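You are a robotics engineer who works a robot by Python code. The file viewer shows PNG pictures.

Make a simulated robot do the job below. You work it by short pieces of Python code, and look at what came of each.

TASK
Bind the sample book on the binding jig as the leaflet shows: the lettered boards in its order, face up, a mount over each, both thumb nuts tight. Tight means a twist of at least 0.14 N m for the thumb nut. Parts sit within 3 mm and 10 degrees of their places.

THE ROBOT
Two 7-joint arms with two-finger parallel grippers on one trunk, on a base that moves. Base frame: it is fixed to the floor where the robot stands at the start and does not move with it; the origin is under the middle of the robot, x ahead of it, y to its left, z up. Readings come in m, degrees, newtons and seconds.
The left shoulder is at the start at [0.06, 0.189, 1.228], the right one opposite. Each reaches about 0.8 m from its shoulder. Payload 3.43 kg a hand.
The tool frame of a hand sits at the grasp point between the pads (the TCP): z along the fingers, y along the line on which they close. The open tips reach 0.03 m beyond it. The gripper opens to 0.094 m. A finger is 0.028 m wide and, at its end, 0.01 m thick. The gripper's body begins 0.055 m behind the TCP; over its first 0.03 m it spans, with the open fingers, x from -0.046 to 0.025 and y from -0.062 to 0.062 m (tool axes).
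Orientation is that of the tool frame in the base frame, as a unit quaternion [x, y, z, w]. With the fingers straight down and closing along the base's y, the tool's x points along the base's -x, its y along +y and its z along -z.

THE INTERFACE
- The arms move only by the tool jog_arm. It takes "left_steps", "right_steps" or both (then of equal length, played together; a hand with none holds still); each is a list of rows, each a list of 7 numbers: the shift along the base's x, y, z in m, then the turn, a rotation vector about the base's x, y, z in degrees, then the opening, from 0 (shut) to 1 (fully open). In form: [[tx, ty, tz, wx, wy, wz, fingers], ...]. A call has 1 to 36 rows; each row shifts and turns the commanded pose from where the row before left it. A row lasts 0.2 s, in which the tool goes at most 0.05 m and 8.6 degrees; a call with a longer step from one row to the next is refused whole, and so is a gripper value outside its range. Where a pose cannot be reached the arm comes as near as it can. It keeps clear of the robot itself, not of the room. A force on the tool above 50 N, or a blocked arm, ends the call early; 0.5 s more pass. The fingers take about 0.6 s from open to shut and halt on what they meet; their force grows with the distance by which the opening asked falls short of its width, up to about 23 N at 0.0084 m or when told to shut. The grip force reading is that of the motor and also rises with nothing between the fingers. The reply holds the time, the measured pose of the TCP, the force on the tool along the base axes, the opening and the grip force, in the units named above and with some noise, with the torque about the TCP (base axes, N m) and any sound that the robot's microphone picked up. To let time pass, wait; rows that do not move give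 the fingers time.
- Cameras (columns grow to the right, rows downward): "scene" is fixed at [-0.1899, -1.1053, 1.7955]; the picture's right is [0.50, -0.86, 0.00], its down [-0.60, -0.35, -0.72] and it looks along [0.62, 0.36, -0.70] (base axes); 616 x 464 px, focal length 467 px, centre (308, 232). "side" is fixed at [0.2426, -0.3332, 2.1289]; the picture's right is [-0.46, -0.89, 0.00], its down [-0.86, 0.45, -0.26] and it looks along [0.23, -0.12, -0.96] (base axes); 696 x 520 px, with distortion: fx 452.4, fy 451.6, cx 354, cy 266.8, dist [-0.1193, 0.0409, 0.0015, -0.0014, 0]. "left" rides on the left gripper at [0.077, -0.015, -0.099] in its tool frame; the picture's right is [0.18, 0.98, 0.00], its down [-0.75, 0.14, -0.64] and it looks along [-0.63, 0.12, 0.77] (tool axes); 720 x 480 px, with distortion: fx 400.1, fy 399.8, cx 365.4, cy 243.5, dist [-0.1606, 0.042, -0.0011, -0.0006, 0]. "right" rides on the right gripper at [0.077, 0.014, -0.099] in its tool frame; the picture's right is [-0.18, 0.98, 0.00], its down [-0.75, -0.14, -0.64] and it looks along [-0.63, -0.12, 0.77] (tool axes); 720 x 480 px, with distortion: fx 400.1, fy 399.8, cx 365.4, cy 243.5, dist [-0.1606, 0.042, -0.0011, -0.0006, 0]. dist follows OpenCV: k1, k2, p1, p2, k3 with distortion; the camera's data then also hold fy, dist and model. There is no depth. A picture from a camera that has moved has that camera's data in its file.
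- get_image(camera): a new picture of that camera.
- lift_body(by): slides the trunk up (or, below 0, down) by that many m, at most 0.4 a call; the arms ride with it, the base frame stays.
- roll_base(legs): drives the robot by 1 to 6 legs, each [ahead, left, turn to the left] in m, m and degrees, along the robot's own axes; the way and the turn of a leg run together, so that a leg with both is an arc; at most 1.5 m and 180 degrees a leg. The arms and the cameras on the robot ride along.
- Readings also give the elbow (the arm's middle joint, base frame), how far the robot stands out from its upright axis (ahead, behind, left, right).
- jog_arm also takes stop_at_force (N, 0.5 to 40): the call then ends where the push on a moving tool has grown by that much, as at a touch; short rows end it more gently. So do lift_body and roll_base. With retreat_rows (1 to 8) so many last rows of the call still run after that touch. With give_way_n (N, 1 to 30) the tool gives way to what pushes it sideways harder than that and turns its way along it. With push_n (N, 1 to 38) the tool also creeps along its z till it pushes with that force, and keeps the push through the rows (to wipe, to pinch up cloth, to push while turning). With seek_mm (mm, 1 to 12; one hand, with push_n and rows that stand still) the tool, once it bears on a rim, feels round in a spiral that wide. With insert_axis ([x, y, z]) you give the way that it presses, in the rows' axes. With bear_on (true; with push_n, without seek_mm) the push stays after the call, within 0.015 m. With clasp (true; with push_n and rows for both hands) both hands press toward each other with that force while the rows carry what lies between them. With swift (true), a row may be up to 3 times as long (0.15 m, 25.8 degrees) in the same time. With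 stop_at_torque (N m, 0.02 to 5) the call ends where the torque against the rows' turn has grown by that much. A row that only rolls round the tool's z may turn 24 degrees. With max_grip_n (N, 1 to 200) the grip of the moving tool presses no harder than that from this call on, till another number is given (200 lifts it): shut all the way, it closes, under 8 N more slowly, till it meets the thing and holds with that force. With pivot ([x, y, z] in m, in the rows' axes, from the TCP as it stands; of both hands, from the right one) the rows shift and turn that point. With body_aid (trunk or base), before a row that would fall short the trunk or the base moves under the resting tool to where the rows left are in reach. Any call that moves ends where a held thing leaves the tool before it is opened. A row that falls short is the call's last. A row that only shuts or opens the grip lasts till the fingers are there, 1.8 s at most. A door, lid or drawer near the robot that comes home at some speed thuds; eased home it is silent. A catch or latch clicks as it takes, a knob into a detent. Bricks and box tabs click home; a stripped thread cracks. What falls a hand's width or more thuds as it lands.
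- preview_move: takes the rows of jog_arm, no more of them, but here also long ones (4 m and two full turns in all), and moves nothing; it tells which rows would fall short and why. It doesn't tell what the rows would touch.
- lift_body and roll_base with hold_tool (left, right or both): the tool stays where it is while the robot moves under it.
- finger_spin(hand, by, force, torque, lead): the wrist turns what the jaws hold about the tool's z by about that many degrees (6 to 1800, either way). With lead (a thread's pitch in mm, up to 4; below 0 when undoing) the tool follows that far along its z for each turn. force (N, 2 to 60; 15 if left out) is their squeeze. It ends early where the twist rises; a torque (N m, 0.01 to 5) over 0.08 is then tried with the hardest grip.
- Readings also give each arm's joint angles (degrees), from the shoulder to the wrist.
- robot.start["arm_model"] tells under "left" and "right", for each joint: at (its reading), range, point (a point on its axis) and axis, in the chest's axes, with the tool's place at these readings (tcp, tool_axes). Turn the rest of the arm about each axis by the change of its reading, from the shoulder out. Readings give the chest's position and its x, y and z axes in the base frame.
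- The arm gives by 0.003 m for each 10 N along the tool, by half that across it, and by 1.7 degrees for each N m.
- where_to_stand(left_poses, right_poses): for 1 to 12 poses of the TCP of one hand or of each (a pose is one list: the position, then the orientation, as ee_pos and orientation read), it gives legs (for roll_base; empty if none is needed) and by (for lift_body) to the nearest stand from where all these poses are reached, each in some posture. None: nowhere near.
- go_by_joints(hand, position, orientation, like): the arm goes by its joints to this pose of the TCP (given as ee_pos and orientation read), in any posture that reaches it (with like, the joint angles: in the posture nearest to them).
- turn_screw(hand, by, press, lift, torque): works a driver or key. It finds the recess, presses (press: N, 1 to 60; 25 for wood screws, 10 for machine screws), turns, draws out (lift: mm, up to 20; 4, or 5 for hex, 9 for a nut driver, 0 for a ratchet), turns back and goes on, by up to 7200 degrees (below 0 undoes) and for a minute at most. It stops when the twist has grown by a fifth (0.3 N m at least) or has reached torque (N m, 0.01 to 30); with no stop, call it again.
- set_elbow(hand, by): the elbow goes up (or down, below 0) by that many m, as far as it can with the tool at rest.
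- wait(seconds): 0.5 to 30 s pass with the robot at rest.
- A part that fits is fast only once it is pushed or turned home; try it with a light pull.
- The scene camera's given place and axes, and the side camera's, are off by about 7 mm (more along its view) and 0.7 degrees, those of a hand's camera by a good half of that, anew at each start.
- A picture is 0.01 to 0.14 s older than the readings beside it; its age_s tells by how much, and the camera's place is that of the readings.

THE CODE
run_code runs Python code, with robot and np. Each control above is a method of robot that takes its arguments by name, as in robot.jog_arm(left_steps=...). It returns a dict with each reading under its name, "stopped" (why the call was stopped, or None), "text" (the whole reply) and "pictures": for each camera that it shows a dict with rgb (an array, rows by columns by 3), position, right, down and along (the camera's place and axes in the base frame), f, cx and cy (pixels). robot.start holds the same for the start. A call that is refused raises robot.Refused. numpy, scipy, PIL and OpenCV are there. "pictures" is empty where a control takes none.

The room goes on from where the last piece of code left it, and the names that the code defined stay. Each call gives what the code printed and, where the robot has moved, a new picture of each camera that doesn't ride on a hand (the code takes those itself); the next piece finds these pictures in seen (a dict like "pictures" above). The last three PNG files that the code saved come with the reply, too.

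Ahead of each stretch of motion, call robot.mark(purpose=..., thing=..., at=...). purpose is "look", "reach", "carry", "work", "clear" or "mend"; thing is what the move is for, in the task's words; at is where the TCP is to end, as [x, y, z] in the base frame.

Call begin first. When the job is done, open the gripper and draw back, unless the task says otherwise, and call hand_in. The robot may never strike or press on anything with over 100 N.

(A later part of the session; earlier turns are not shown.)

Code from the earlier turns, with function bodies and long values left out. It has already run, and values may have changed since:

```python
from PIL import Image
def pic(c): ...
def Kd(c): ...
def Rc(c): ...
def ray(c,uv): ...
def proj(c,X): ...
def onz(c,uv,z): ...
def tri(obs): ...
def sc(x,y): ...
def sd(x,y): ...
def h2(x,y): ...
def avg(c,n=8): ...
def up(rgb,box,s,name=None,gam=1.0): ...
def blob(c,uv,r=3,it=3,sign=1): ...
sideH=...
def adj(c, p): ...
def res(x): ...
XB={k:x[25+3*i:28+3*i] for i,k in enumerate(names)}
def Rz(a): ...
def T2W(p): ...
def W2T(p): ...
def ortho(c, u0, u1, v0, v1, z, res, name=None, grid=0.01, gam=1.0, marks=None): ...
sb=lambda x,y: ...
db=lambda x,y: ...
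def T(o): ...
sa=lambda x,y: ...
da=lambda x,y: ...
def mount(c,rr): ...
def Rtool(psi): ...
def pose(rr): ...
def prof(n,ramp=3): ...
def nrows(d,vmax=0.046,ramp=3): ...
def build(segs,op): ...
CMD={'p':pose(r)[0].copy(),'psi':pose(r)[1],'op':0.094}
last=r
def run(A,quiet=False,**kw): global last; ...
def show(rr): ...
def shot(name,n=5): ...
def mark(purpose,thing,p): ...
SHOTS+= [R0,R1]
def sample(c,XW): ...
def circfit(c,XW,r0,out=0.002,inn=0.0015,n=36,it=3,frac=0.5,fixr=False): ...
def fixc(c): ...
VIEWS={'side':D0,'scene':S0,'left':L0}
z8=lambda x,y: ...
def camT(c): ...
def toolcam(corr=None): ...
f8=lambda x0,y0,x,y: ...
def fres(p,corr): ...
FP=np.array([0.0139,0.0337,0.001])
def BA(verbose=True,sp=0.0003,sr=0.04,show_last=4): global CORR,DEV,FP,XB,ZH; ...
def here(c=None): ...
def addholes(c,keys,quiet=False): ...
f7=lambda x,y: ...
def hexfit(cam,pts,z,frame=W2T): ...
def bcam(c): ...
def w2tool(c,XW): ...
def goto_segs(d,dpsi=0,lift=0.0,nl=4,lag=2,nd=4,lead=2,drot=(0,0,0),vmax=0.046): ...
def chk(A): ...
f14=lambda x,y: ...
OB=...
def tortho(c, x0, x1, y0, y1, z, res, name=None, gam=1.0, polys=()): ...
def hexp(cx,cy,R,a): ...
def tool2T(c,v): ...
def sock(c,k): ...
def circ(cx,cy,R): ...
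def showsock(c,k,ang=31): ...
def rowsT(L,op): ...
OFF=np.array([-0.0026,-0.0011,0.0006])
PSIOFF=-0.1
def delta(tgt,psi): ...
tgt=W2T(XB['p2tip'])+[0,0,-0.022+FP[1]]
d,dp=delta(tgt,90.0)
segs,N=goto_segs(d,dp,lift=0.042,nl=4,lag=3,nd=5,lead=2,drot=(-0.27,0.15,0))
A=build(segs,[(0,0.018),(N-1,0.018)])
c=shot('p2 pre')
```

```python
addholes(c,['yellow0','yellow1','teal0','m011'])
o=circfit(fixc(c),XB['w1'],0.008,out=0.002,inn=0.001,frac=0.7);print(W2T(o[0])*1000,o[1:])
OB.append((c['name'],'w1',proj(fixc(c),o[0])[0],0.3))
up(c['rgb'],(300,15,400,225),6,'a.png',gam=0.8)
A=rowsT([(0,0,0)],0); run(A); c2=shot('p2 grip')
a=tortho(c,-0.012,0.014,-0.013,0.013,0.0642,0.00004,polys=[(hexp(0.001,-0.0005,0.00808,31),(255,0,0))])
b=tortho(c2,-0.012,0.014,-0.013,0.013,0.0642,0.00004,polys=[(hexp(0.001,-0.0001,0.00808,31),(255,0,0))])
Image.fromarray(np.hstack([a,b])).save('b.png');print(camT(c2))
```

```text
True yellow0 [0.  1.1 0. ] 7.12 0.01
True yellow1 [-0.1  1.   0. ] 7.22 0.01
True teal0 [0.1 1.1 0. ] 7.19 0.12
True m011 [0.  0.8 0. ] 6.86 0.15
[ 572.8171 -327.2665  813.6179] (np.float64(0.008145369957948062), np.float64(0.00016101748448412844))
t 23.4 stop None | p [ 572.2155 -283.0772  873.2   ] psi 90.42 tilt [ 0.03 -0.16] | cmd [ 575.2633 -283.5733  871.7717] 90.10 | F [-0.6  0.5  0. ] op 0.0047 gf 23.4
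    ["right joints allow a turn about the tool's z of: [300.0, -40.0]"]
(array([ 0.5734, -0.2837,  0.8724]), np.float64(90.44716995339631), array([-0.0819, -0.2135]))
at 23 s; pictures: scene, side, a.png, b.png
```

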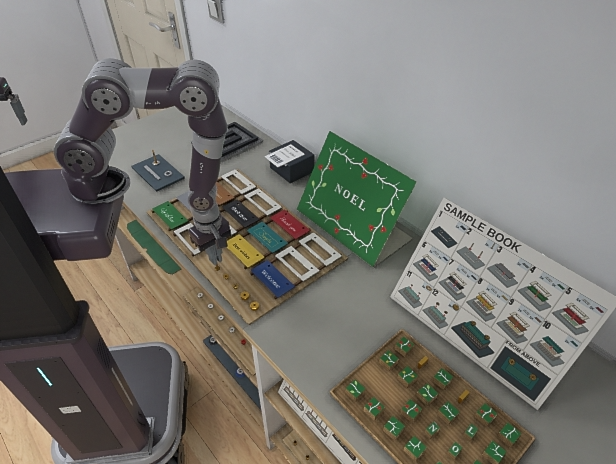

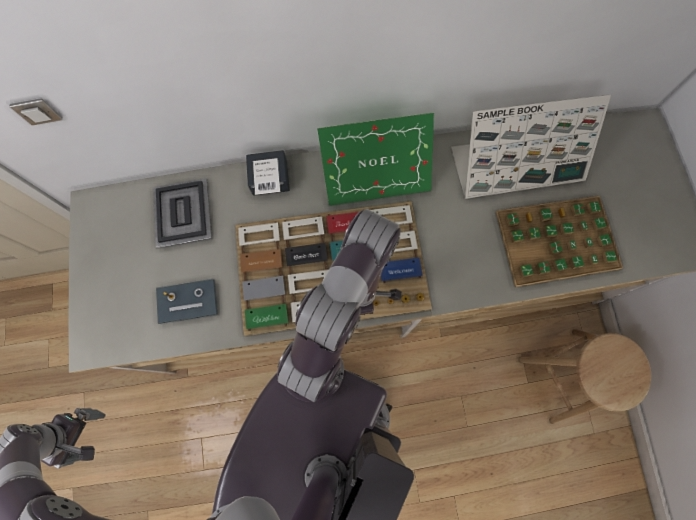

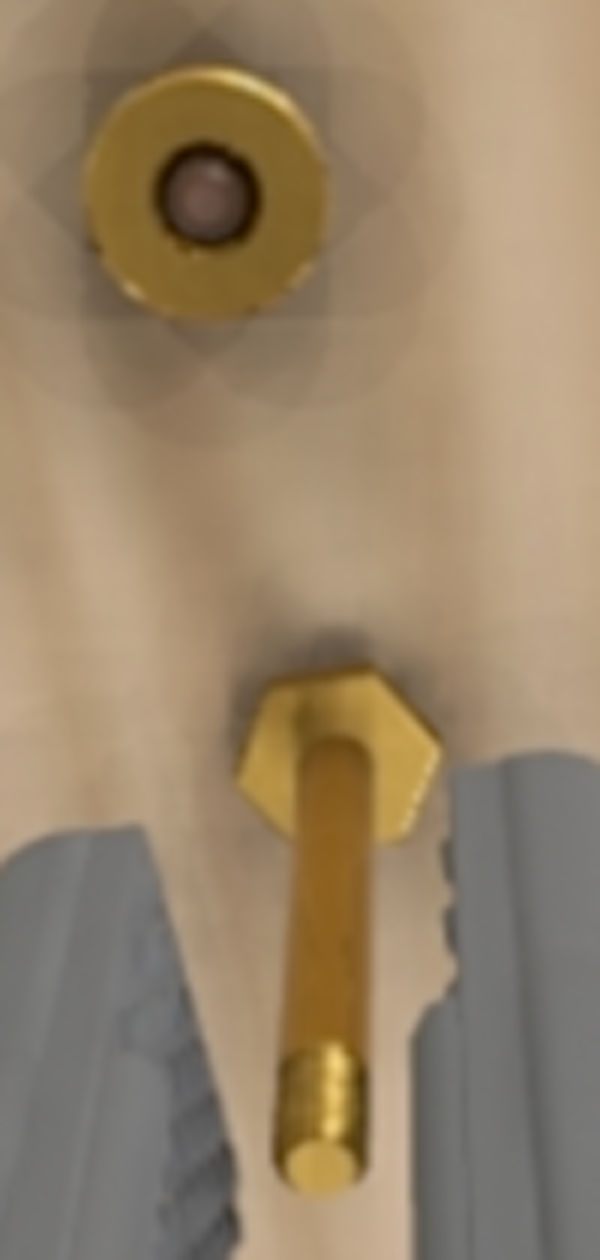

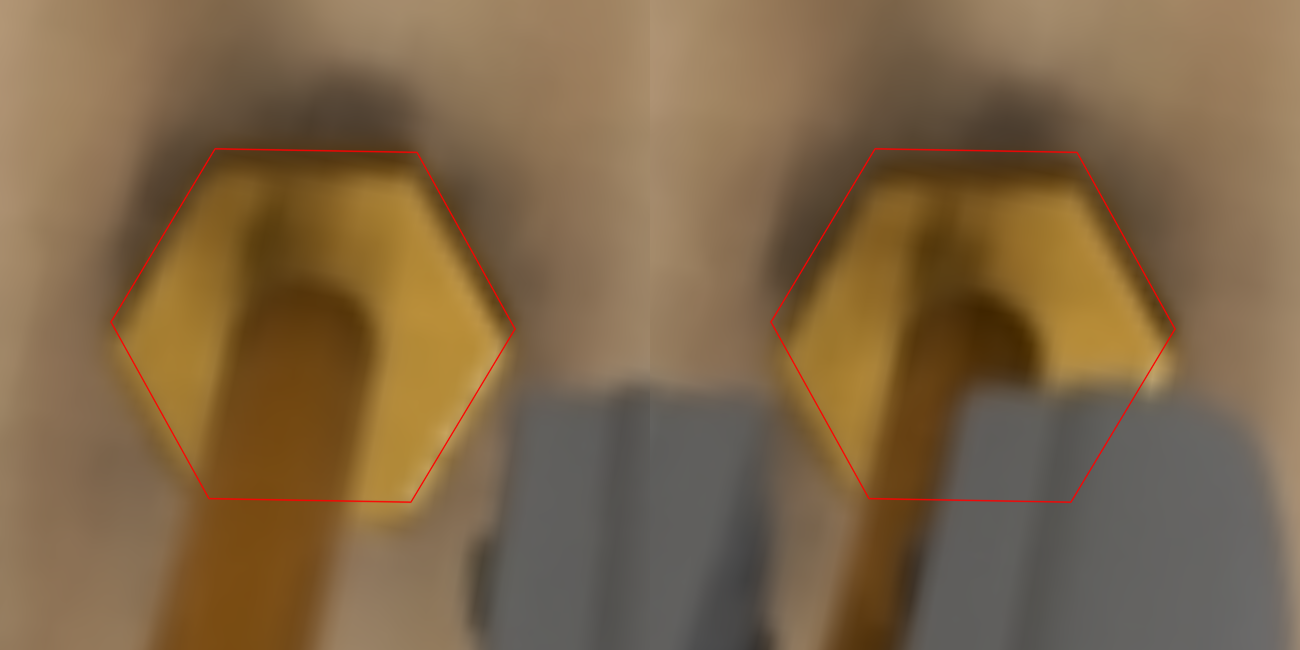

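```python
f6=lambda x,y:np.array((300+x/6-.5,15+y/6-.5))
h=hexfit(fixc(c),[f6(274,683),f6(372,669),f6(442,750),f6(406,838),None,f6(236,779)],XB['p2base'][2]);print(h)
OB+=[(c['name'],'p2base',proj(fixc(c),T2W(h[0]))[0],0.3),(c['name'],'p2tip',f6(320,1169),0.3)]
for s_ in SHOTS:
    if s_['name'] in('sL near','sL in'):
        VIEWS[s_['name']]=s_; OB.append((s_['name'],'sL',proj(fixc(s_),sock(s_,'sL')[0])[0],0.3))
SG=BA(sp=0.0005,sr=0.05,show_last=7)
for k in('sL','sR','p2tip','p2base','w1','trayFR'): print(k,W2T(XB[k])*1000,SG[k]*1000)
print('base in tool',w2tool(c,XB['p2base'])*1000,'tip',w2tool(c,XB['p2tip'])*1000)
HEAD=np.array([0.0002,-0.0001,w2tool(c,XB['p2base'])[2]])
b=tortho(c2,-0.012,0.014,-0.013,0.013,HEAD[2],0.00004,'b.png',polys=[(hexp(HEAD[0],HEAD[1],0.00808,31.5),(255,0,0))])
sLT=W2T(XB['sL']); sRT=sLT+0.0845*np.array([np.sin(np.radians(1.3)),-np.cos(np.radians(1.3)),0]); print(sRT)
tgt=sRT+[0,0.0002,HEAD[2]+0.003+0.008]; d,dp=delta(tgt,92.6)
segs,N=goto_segs(d,dp,lift=0.04,nl=4,lag=2,nd=4,lead=2)
A=build(segs,[(0,0)]); chk(A); print(len(A),np.round(W2T(np.cumsum(A[:,:3],0))*1000)[[0,1,2,3,4,-4,-3,-2,-1]])
mark('carry','second post to the right socket',tgt-[0,0,0.011])
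run(A); c=shot('sR near'); print(camT(c)); st=showsock(c,'sR',31.5); up(c['rgb'],(0,0,720,480),2,'c.png')
```

```text
(array([ 0.5724, -0.2837,  0.809 ]), np.float64(0.008049554404018314), np.float64(-1.4525892865144812), np.float64(0.00038164837096290346))
cost 34.6 n 159 zh 0.8163 +- 0.0019 finger [13.7447 31.9349  0.9408]
right [ 4.13  1.17 -5.26] [ 0.015  0.069 -0.086] +- [0.18 1.16 1.42] [0.08 0.06 0.05]
  R1 [0.12 0.03 0.35] [-0.01 -0.01  0.01] rms 0.13
  p1 hover [ 0.05  0.05 -0.05] [ 0.01 -0.   -0.01] rms 0.09
  p1 grip [-0.52  0.67 -0.35] [0.01 0.05 0.01] rms 0.08
  sL hover [-0.06 -0.14 -0.07] [ 0.01  0.   -0.  ] rms 0.12
  p2 pre [ 0.03 -0.64 -0.2 ] [ 0.01 -0.02 -0.01] rms 0.1
  sL near [0.73 0.15 0.14] [-0.01 -0.02 -0.  ] rms 0.07
  sL in [-1.   -0.05 -0.11] [0.01 0.02 0.  ] rms 0.07
sL [677.7737 277.4306 813.4909] [0.5102 0.5951 2.0806]
sR [678.9982 193.2243 813.4916] [0.9031 0.8144 2.0815]
p2tip [ 572.5142 -284.7229  863.245 ] [0.3743 0.3834 1.8939]
p2base [ 572.5124 -284.6886  809.4905] [0.3751 0.3854 1.9886]
w1 [ 572.8012 -328.2341  814.2286] [0.4849 0.4624 2.3898]
trayFR [ 533.4922 -489.3749  803.6162] [1.0158 1.3709 3.0032]
base in tool [ 0.6013 -0.5858 63.8864] tip [ 0.7693 -0.4773 10.1323]
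[0.6797 0.193  0.8135]
18 [[  0.   0.   4.]
 [  0.   0.  20.]
 [  2.   7.  36.]
 [  8.  34.  40.]
 [ 16.  73.  40.]
 [105. 471.  37.]
 [107. 478.  28.]
 [107. 478.  19.]
 [107. 478.  16.]]
t 28.1 stop None | p [680.5624 193.3298 890.2   ] psi 93.03 tilt [ 0.13 -0.22] | cmd [682.2908 194.2524 887.7773] 92.70 | F [-0.5 -0.6 -1.4] op 0.0047 gf 23.3
    ["right joints allow a turn about the tool's z of: [210.0, -130.0]"]
(array([0.6798, 0.1921, 0.8902]), np.float64(93.11745028490547), array([ 0.0192, -0.2   ]))
socket W [679.0472 193.4415 813.4916] 8.115921324724964e-05 tool [-1.6974  0.6616 76.7321] off [ -0.8593   1.8083 -12.8524]
at 28 s; pictures: scene, side, b.png, a.png, c.png
```

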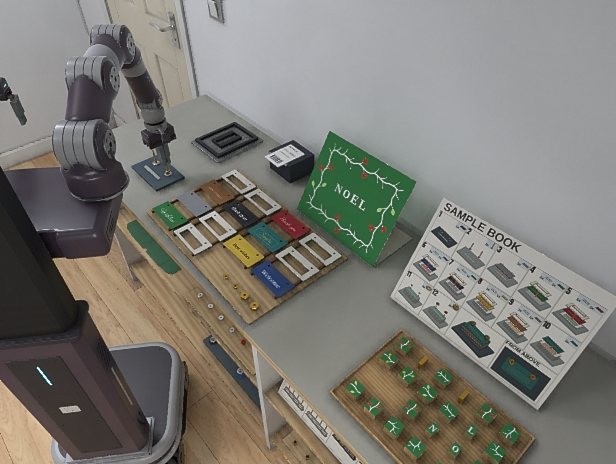

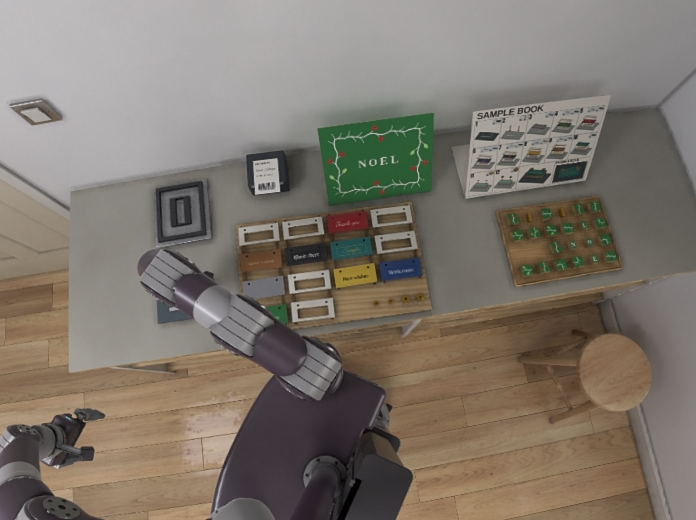

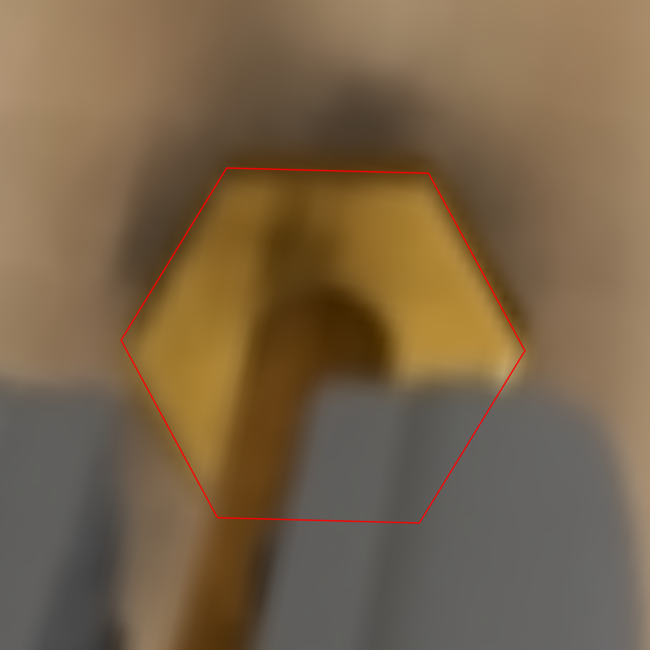

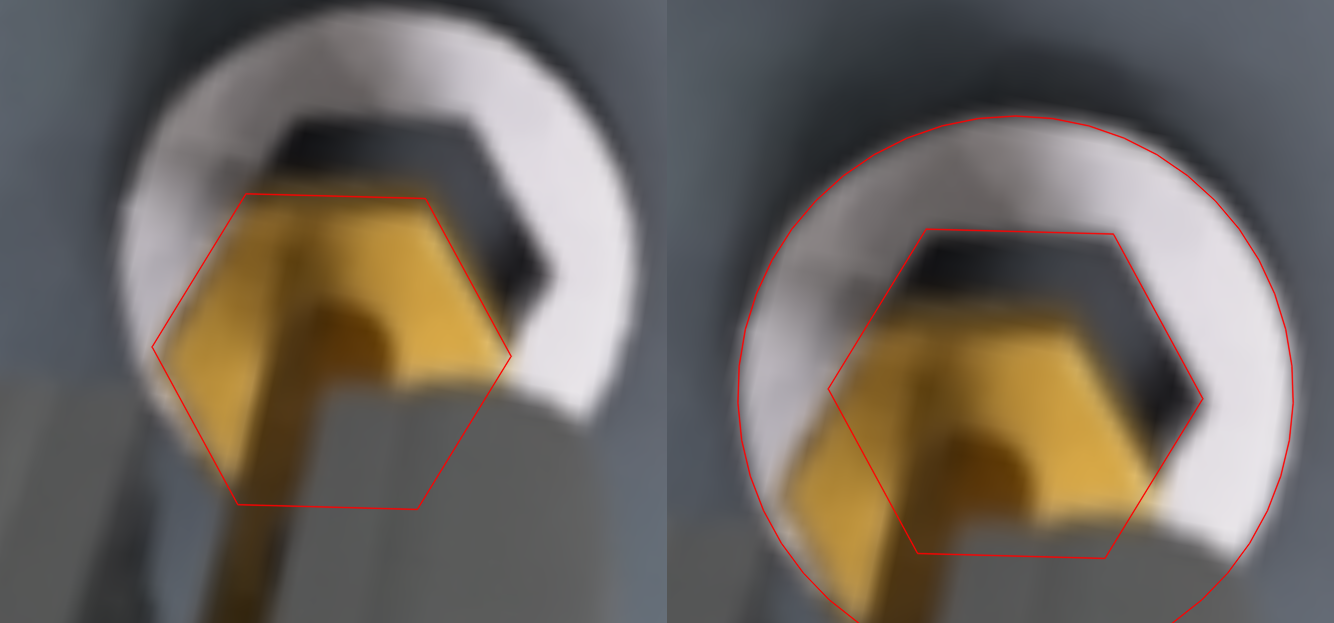

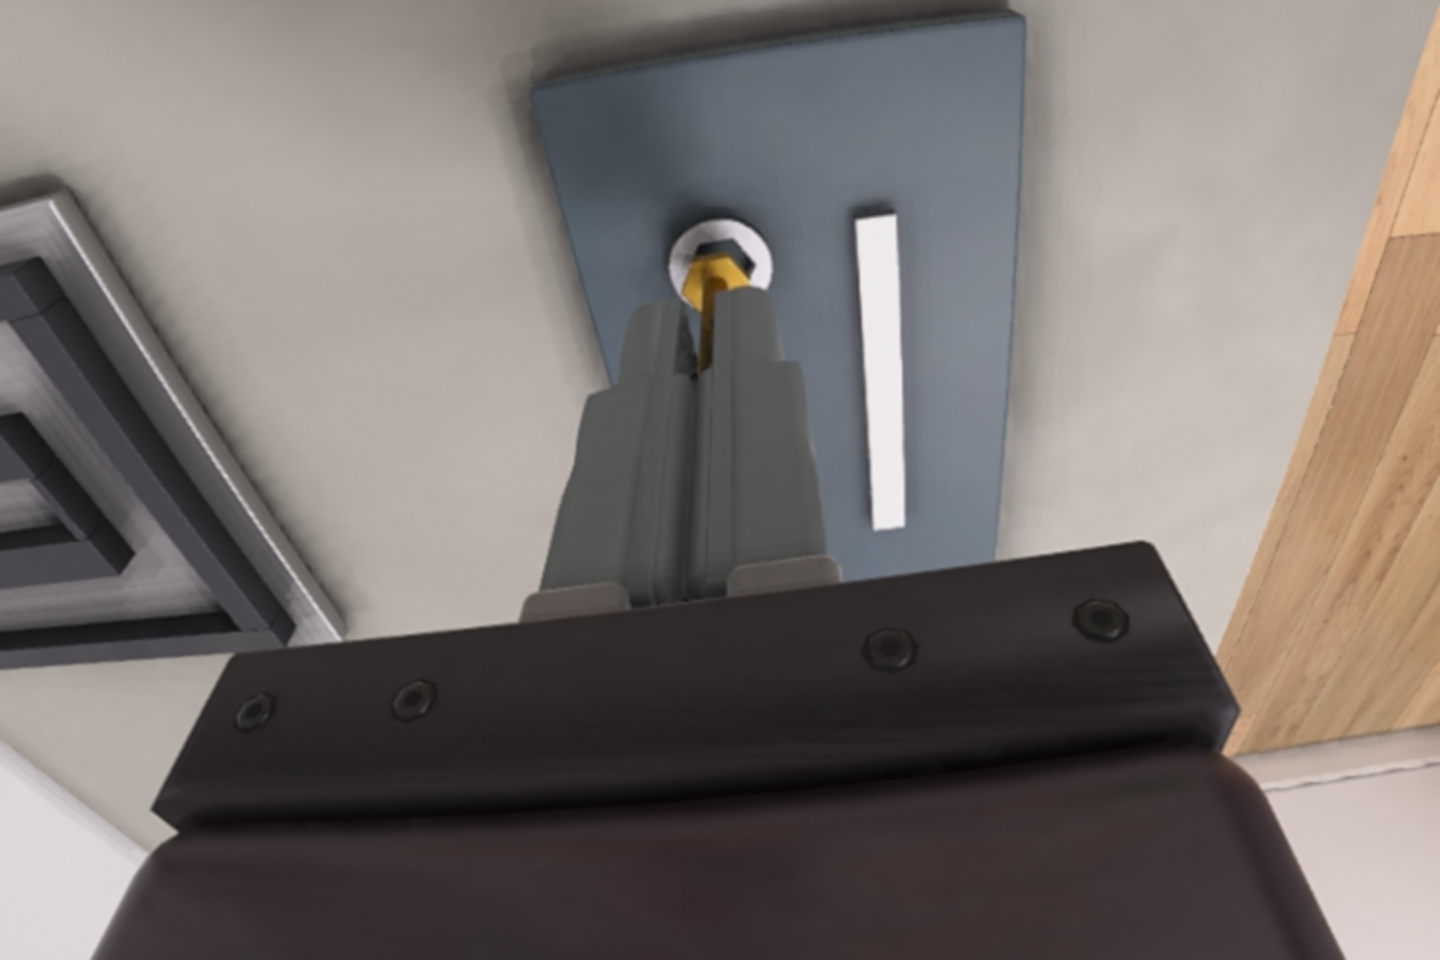

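```python
VIEWS[c['name']]=c; OB.append((c['name'],'sR',proj(fixc(c),sock(c,'sR')[0])[0],0.25))
OB+=[(c['name'],'barLB',np.array(h2(873,530)),0.6),(c['name'],'barLF',np.array(h2(905,527)),0.6)]
HEAD[0]=0.0
A=rowsT([(-0.75,1.0,-3.0,-0.2),(0,0,-3.5),(0,0,0),(0,0,0)],0)
run(A); c=shot('sR near2'); print(camT(c)); st=showsock(c,'sR',31.5)
```

```text
t 29.0 stop None | p [676.6872 194.0667 884.5   ] psi 92.55 tilt [ 0.03 -0.16] | cmd [681.5408 195.2524 881.2773] 92.50 | F [-0.1  0.1 -0.8] op 0.0047 gf 23.1
    ["right joints allow a turn about the tool's z of: [210.0, -130.0]"]
(array([0.6773, 0.193 , 0.8824]), np.float64(92.52943739375559), array([ 0.0221, -0.3726]))
socket W [678.2365 192.4297 813.4916] 9.900108139795222e-05 tool [ 0.1906 -0.8804 68.9087] off [ 0.79   -0.1886 -5.0209]
at 29 s; pictures: scene, side, a.png
```

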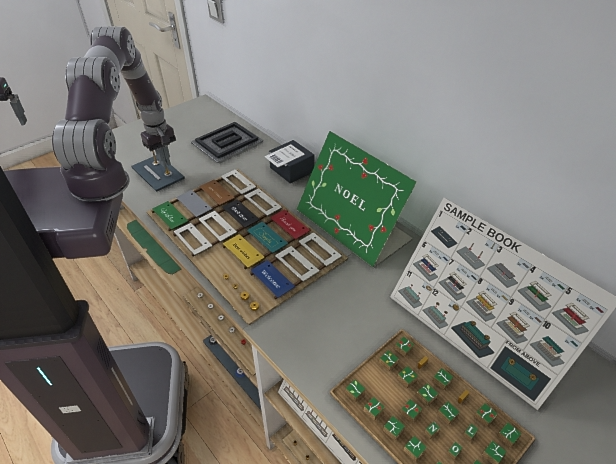

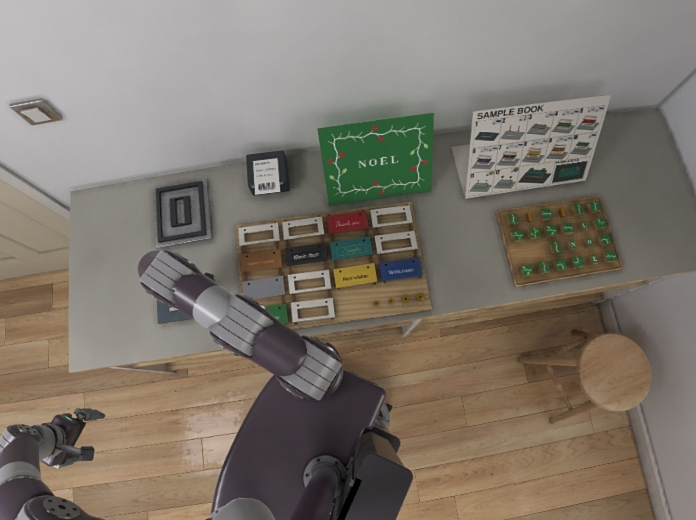

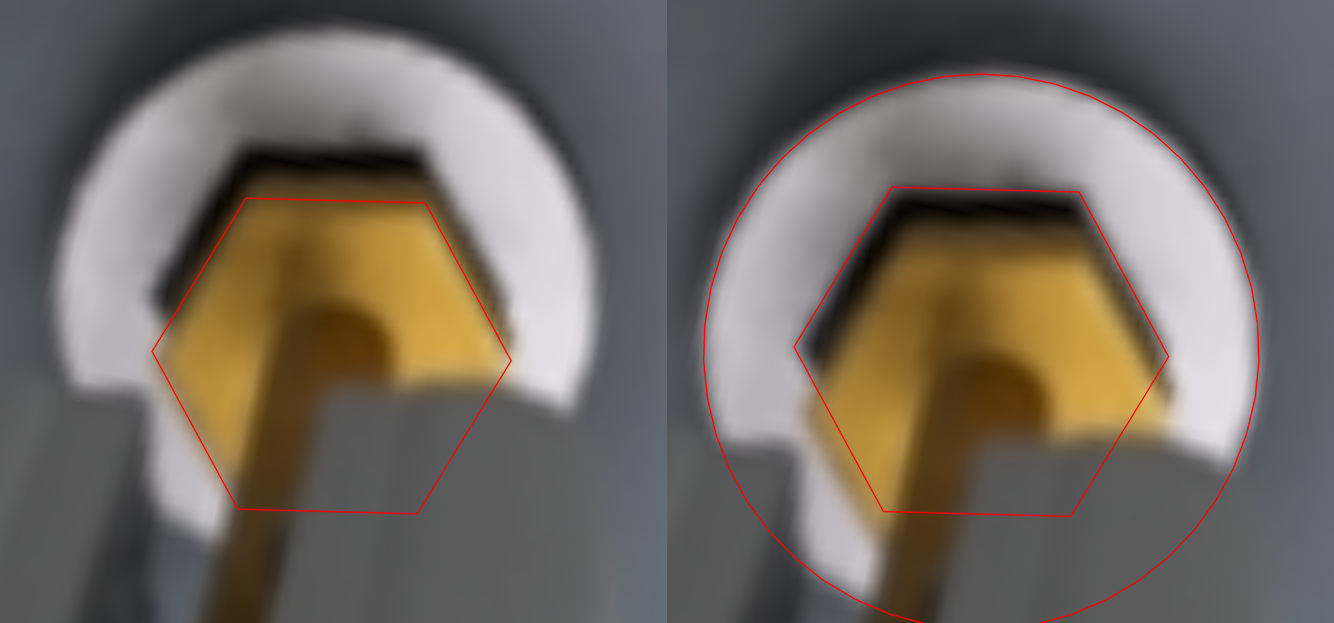

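```python
A=rowsT([(0.7,-0.15,-1.0),(0,0,-0.7),(0,0,-0.7),(0,0,-1),(0,0,-1),(0,0,-1),(0,0,-1),(0,0,-1),(0,0,0),(0,0,0)],0)
run(A,stop_at_force=4); c=shot('sR in'); print(camT(c)); st=showsock(c,'sR',31.5); print(last.get('right_mean force'))
```

```text
t 31.4 stop stopped in row 9 (right hand): the force on the tool changed by as much as was asked; the commanded pose now lies on the row's line, as far along as the tool got | p [679.4117 193.8738 877.8   ] psi 92.55 tilt [ 0.03 -0.16] | cmd [682.2408 195.1024 873.8773] 92.50 | F [-0.1  0.3  0.2] op 0.0047 gf 23.3
    ["right joints allow a turn about the tool's z of: [210.0, -130.0]", "stopped in row 9 (right hand): the force on the tool changed by as much as was asked; the commanded pose now lies on the row's line, as far along as the tool got"]
(array([0.6789, 0.1941, 0.8764]), np.float64(92.49496230576432), array([-0.0136, -0.3389]))
socket W [678.4502 193.7226 813.4916] 0.00015451192367487657 tool [-0.0474  0.4    62.9458] off [-0.5014  0.0311  0.9405]
None
at 31 s; pictures: scene, side, a.png
```

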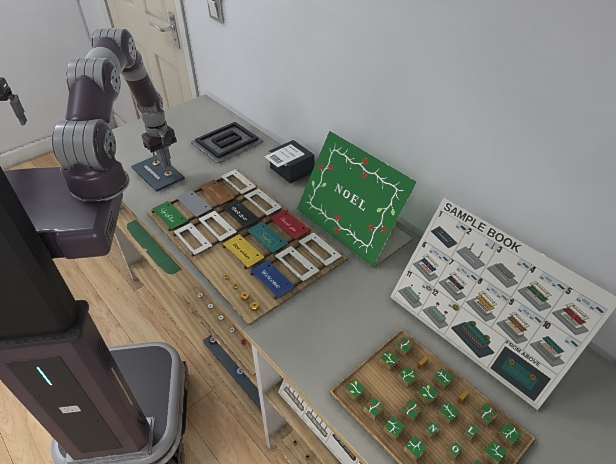

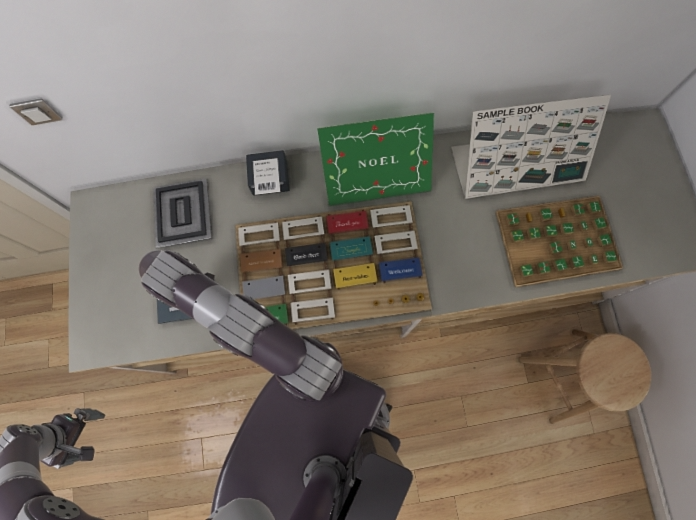

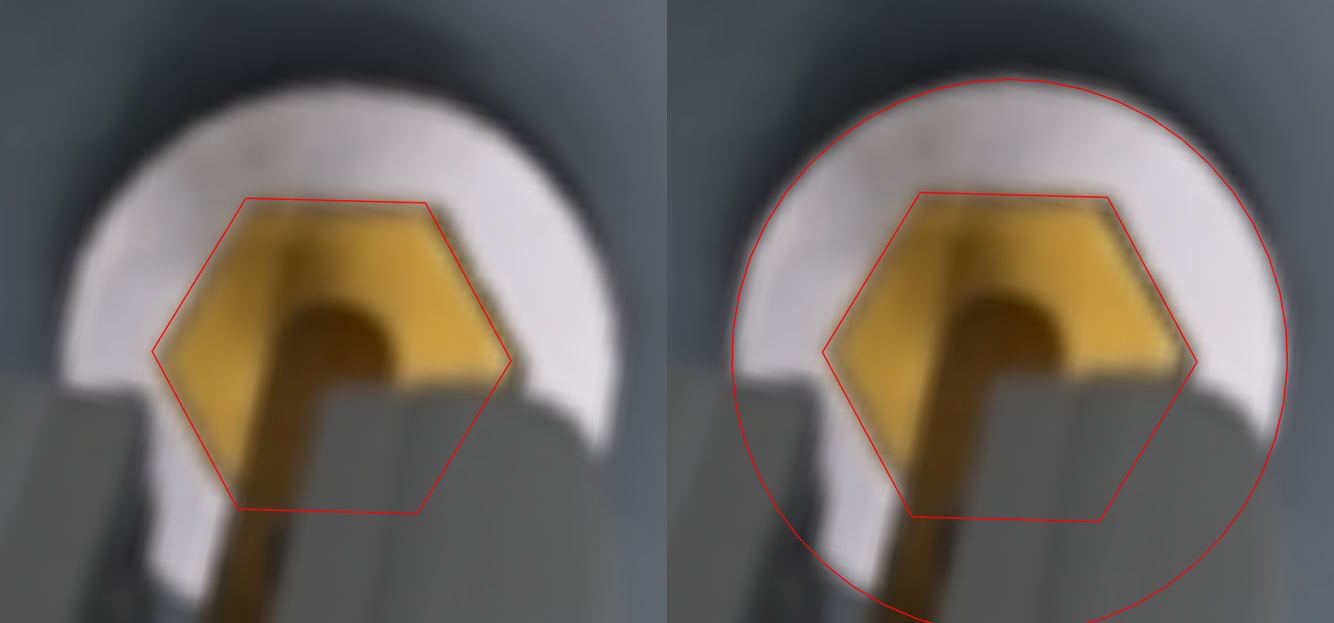

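```python
CMD['p'][2]=0.8766
for s_ in SHOTS:
    if s_['name'] in('sR near2','sR in'):
        VIEWS[s_['name']]=s_; OB.append((s_['name'],'sR',proj(fixc(s_),sock(s_,'sR')[0])[0],0.3))
SG=BA(sp=0.0005,sr=0.05,show_last=4)
for k in('sL','sR','barLB','barLF','yellow0','yellow1'): print(k,W2T(XB[k])*1000,SG[k]*1000)
cp=VIEWS['p2 pre']
ortho(bcam(cp),0.62,0.71,-0.355,-0.205,ZH,0.0001,'a.png',0.01)
up(cp['rgb'],(40,30,220,140),8,'b.png',gam=0.7)
```

```text
cost 38.3 n 164 zh 0.8164 +- 0.0019 finger [13.7548 31.8968  0.9464]
right [ 4.11  1.22 -5.32] [ 0.025  0.078 -0.097] +- [0.18 1.15 1.42] [0.08 0.06 0.05]
  sL in [-1.33 -0.06 -0.14] [0.01 0.02 0.01] rms 0.08
  sR near [-0.07 -0.04 -0.15] [ 0.   -0.01  0.01] rms 0.27
  sR near2 [0.55 0.59 0.38] [-0.02 -0.01 -0.  ] rms 0.08
  sR in [ 0.41 -0.31 -0.11] [ 0.01 -0.01 -0.  ] rms 0.05
sL [677.4316 277.4139 813.4556] [0.4433 0.5697 2.0333]
sR [678.9179 193.3167 813.454 ] [0.4164 0.5427 2.033 ]
barLB [644.2617 284.4515 813.7593] [0.4274 0.8435 2.1932]
barLF [634.2287 284.2481 813.7632] [0.4059 0.8619 2.193 ]
yellow0 [ 682.9092 -237.1358  816.423 ] [0.4129 0.3579 1.856 ]
yellow1 [ 684.153  -321.1165  816.4234] [0.4318 0.3965 1.8561]
at 31 s; pictures: a.png, b.png
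```

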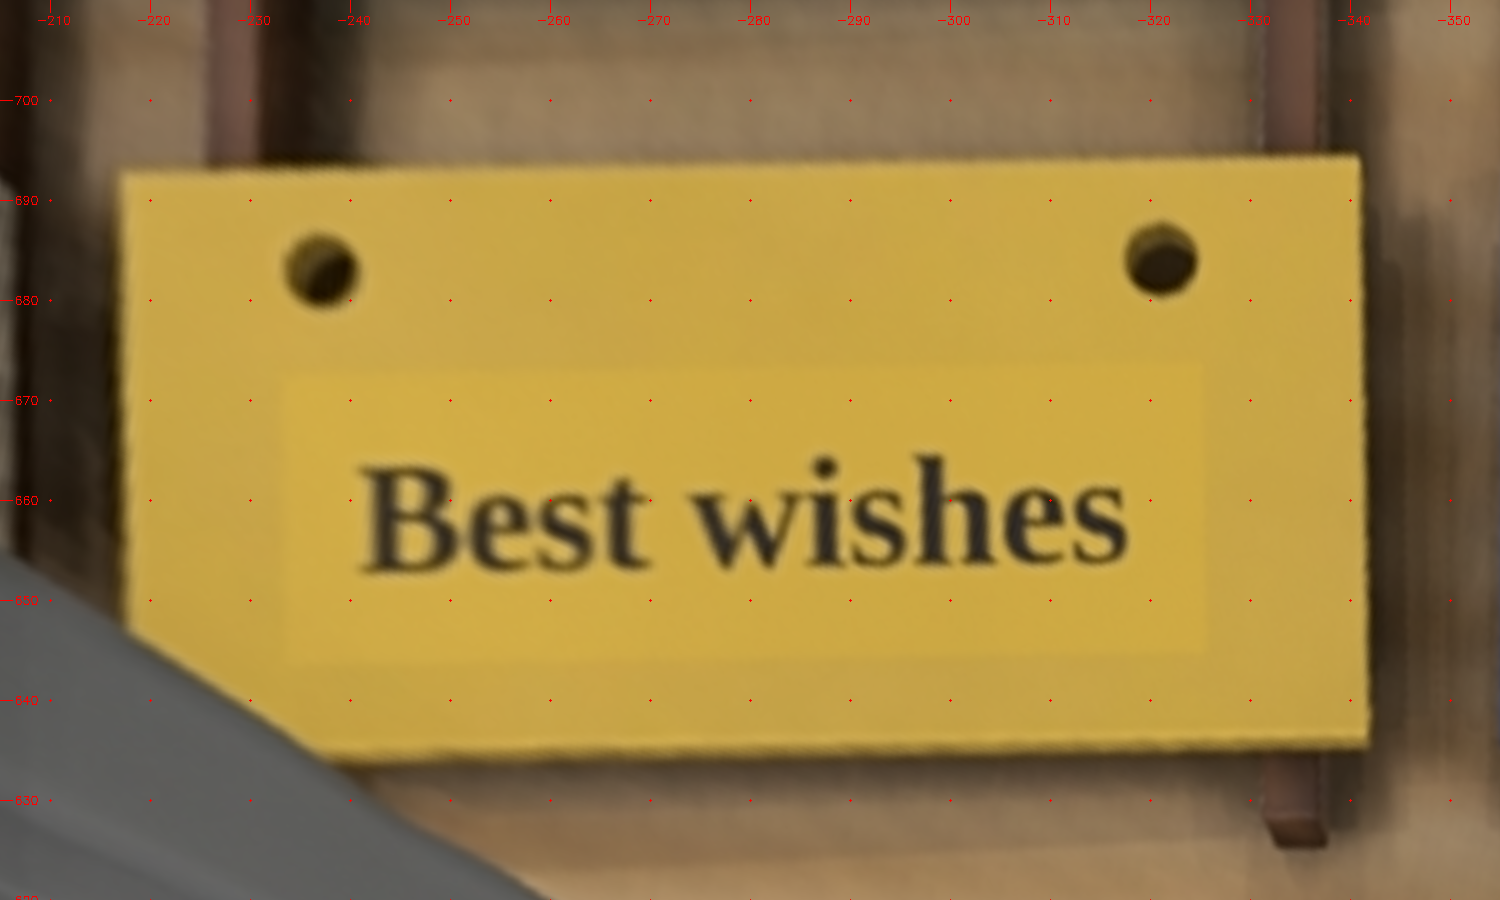

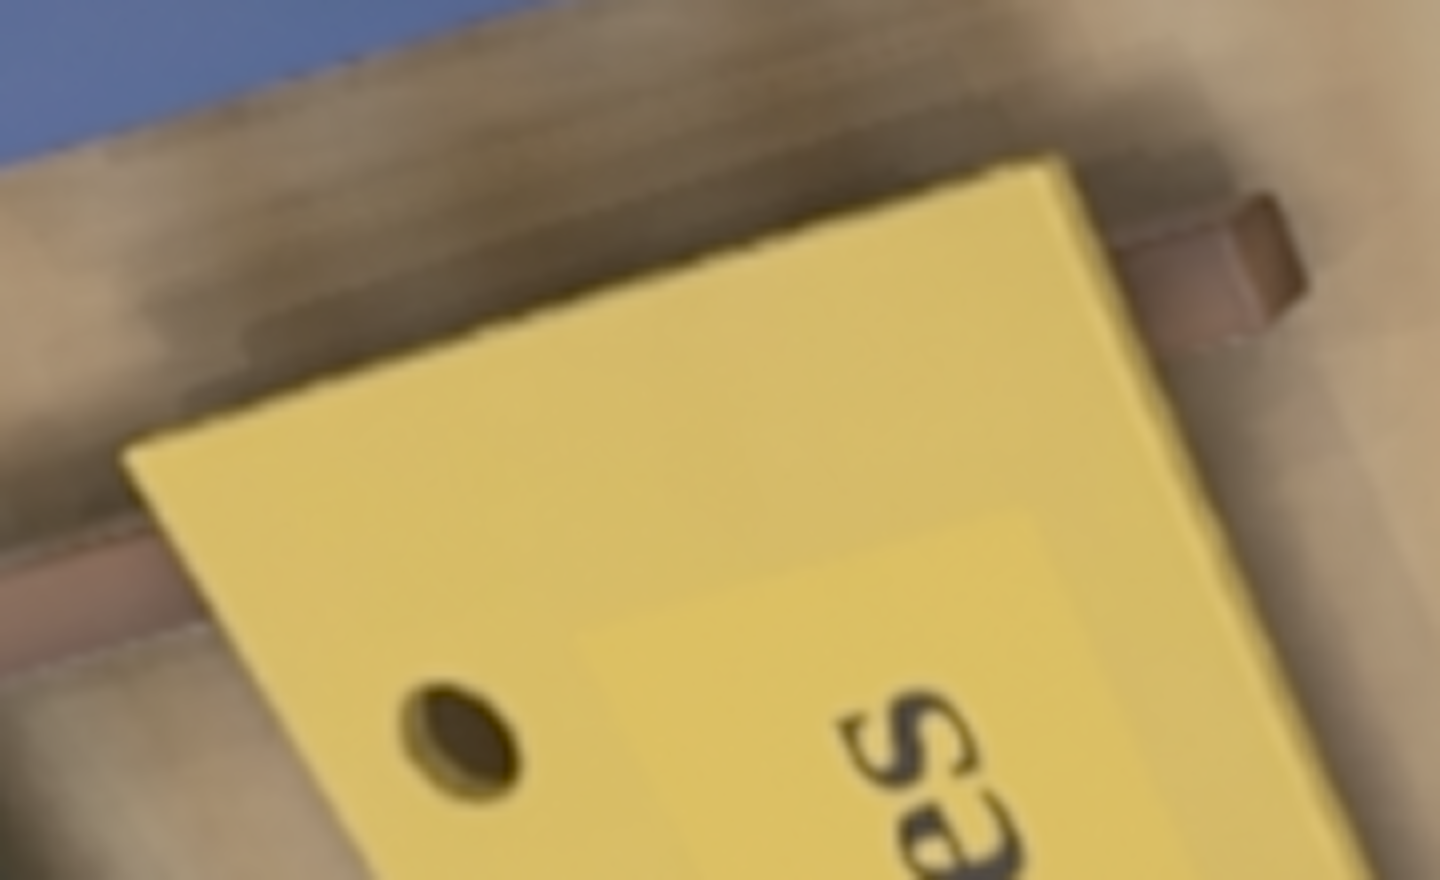

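```python
ZPICK=0.8432; OPB=0.072
def boardpose(n):
    a,b=W2T(XB[n+'0']),W2T(XB[n+'1']); d=a-b; h=np.degrees(np.arctan2(-d[0],d[1]))
    return (a+b)/2-0.019*np.array([np.cos(np.radians(h)),np.sin(np.radians(h)),0]),h
for n in sideH: print(n,boardpose(n)[0]*1000,round(boardpose(n)[1],2))
def holes_tool(c,z,guess=(0,0)):
    tc=toolcam();tc['rgb']=c['rgb'];out=[]
    for sx in(1,-1):
        X=np.array([sx*0.042+guess[0],-0.019+guess[1],z]); u=proj(tc,X)[0]
        o=circfit(tc,X,0.0036,out=0.003,inn=0.003,frac=0.4,it=1,fixr=True)
        o=circfit(tc,o[0],0.0036,out=0.0012,inn=0.001,frac=0.4,it=3); out.append(o)
    return out
def fit_board(c,z,guess=(0,0)):
    """depth from the known hole spacing"""
    tc=toolcam(); o=holes_tool(c,z,guess); uv=[proj(tc,q[0])[0] for q in o]
    zz=z
    for i in range(4):
        X=onz(tc,uv,zz); s=np.linalg.norm(X[0]-X[1]); zz=tc['position'][2]+(zz-tc['position'][2])*0.084/s
    X=onz(tc,uv,zz)
    return X,[(round(q[1]*2000,2),round(q[2]*1000,2)) for q in o]
def drawboard(c,X,name='a.png',extra=()):
    z=X[0][2]; m=X.mean(0); ex=(X[0]-X[1])[:2]/0.084; ey=np.array([-ex[1],ex[0]])
    rect=np.array([m[:2]+a*ex+b*ey for a,b in((.062,-.01),(.062,.048),(-.062,.048),(-.062,-.01))])
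    a=tortho(c,-0.066,0.066,-0.05,0.05,z,0.00013,polys=[(circ(x[0],x[1],0.0036),(255,0,0)) for x in X]+[(rect,(255,0,0))]+list(extra),gam=0.8)
    a=np.rot90(a,-1); Image.fromarray(a).save(name)
bp,h=boardpose('grey'); tgt=np.r_[bp[:2],ZPICK]; d,dp=delta(tgt,90+h)
mark('clear','second post',W2T(last['right_ee_pos'])+[0,0,0.03])
run(rowsT([(0,0,0)],0.02))
segs,N=goto_segs(d,dp,lift=0.03,nl=4,lag=2,nd=5,lead=3,drot=(0.12,0,0))
A=build(segs,[(0,0.025),(4,OPB),(N-1,OPB)]); chk(A); print(len(A),np.round(W2T(np.cumsum(A[:,:3],0))*1000))
mark('reach','grey back cover',tgt)
run(A); c=shot('grey pre'); up(c['rgb'],(0,0,720,480),2,'b.png'); print(camT(c))
X,q=fit_board(c,0.0268); print(X*1000,q); drawboard(c,X)
```

```text
m00 [836.429   -3.9111 816.4225] 0.26
m01 [ 836.7929 -141.3104  816.4212] 0.37
red [ 836.8833 -279.3072  816.4244] 0.2
m03 [ 836.7106 -417.1532  816.4268] -0.78
brown [750.7194  -3.6851 816.4308] -0.63
black [ 750.5365 -141.4359  816.4275] -0.21
teal [ 750.6477 -279.3578  816.4272] 0.89
m13 [ 750.7886 -417.3459  816.4193] 0.01
grey [664.6947  -3.816  816.427 ] 0.88
m21 [ 664.5636 -141.4776  816.4268] -0.46
yellow [ 664.5332 -279.4075  816.4232] 0.85
blue [ 664.5677 -417.1899  816.4258] -0.75
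green [578.5537  -3.6243 816.4158] 0.6
m31 [ 578.5714 -141.4847  816.4244] -1.12
t 31.9 stop None | p [679.4791 193.6855 877.8   ] psi 92.55 tilt [-0.13 -0.19] | cmd [682.2408 195.1024 876.6   ] 92.50 | F [0.4 0.  1.1] op 0.0196 gf 0.0
    ["right joints allow a turn about the tool's z of: [210.0, -130.0]"]
11 [[   0.    0.    3.]
 [   0.    0.   15.]
 [  -1.   -8.   27.]
 [  -3.  -35.   30.]
 [  -6.  -77.   30.]
 [  -9. -121.   30.]
 [ -12. -162.   26.]
 [ -14. -190.   10.]
 [ -15. -198.  -14.]
 [ -15. -198.  -30.]
 [ -15. -198.  -34.]]
t 34.6 stop None | p [664.7387  -3.951  843.8   ] psi 90.99 tilt [0. 0.] | cmd [667.2947  -2.716  842.6   ] 90.98 | F [-0.3  0.1  1.1] op 0.0714 gf 0.1
    ["right joints allow a turn about the tool's z of: [360.0, -270.0]"]
(array([ 0.6649, -0.0049,  0.8419]), np.float64(91.05761635553527), array([-0.0883,  0.0028]))
[[ 40.5552 -18.7834  26.8924]
 [-43.4442 -19.0927  26.8924]] [(np.float64(7.34), np.float64(0.01)), (np.float64(7.14), np.float64(0.1))]
at 35 s; pictures: scene, side, b.png, a.png
```

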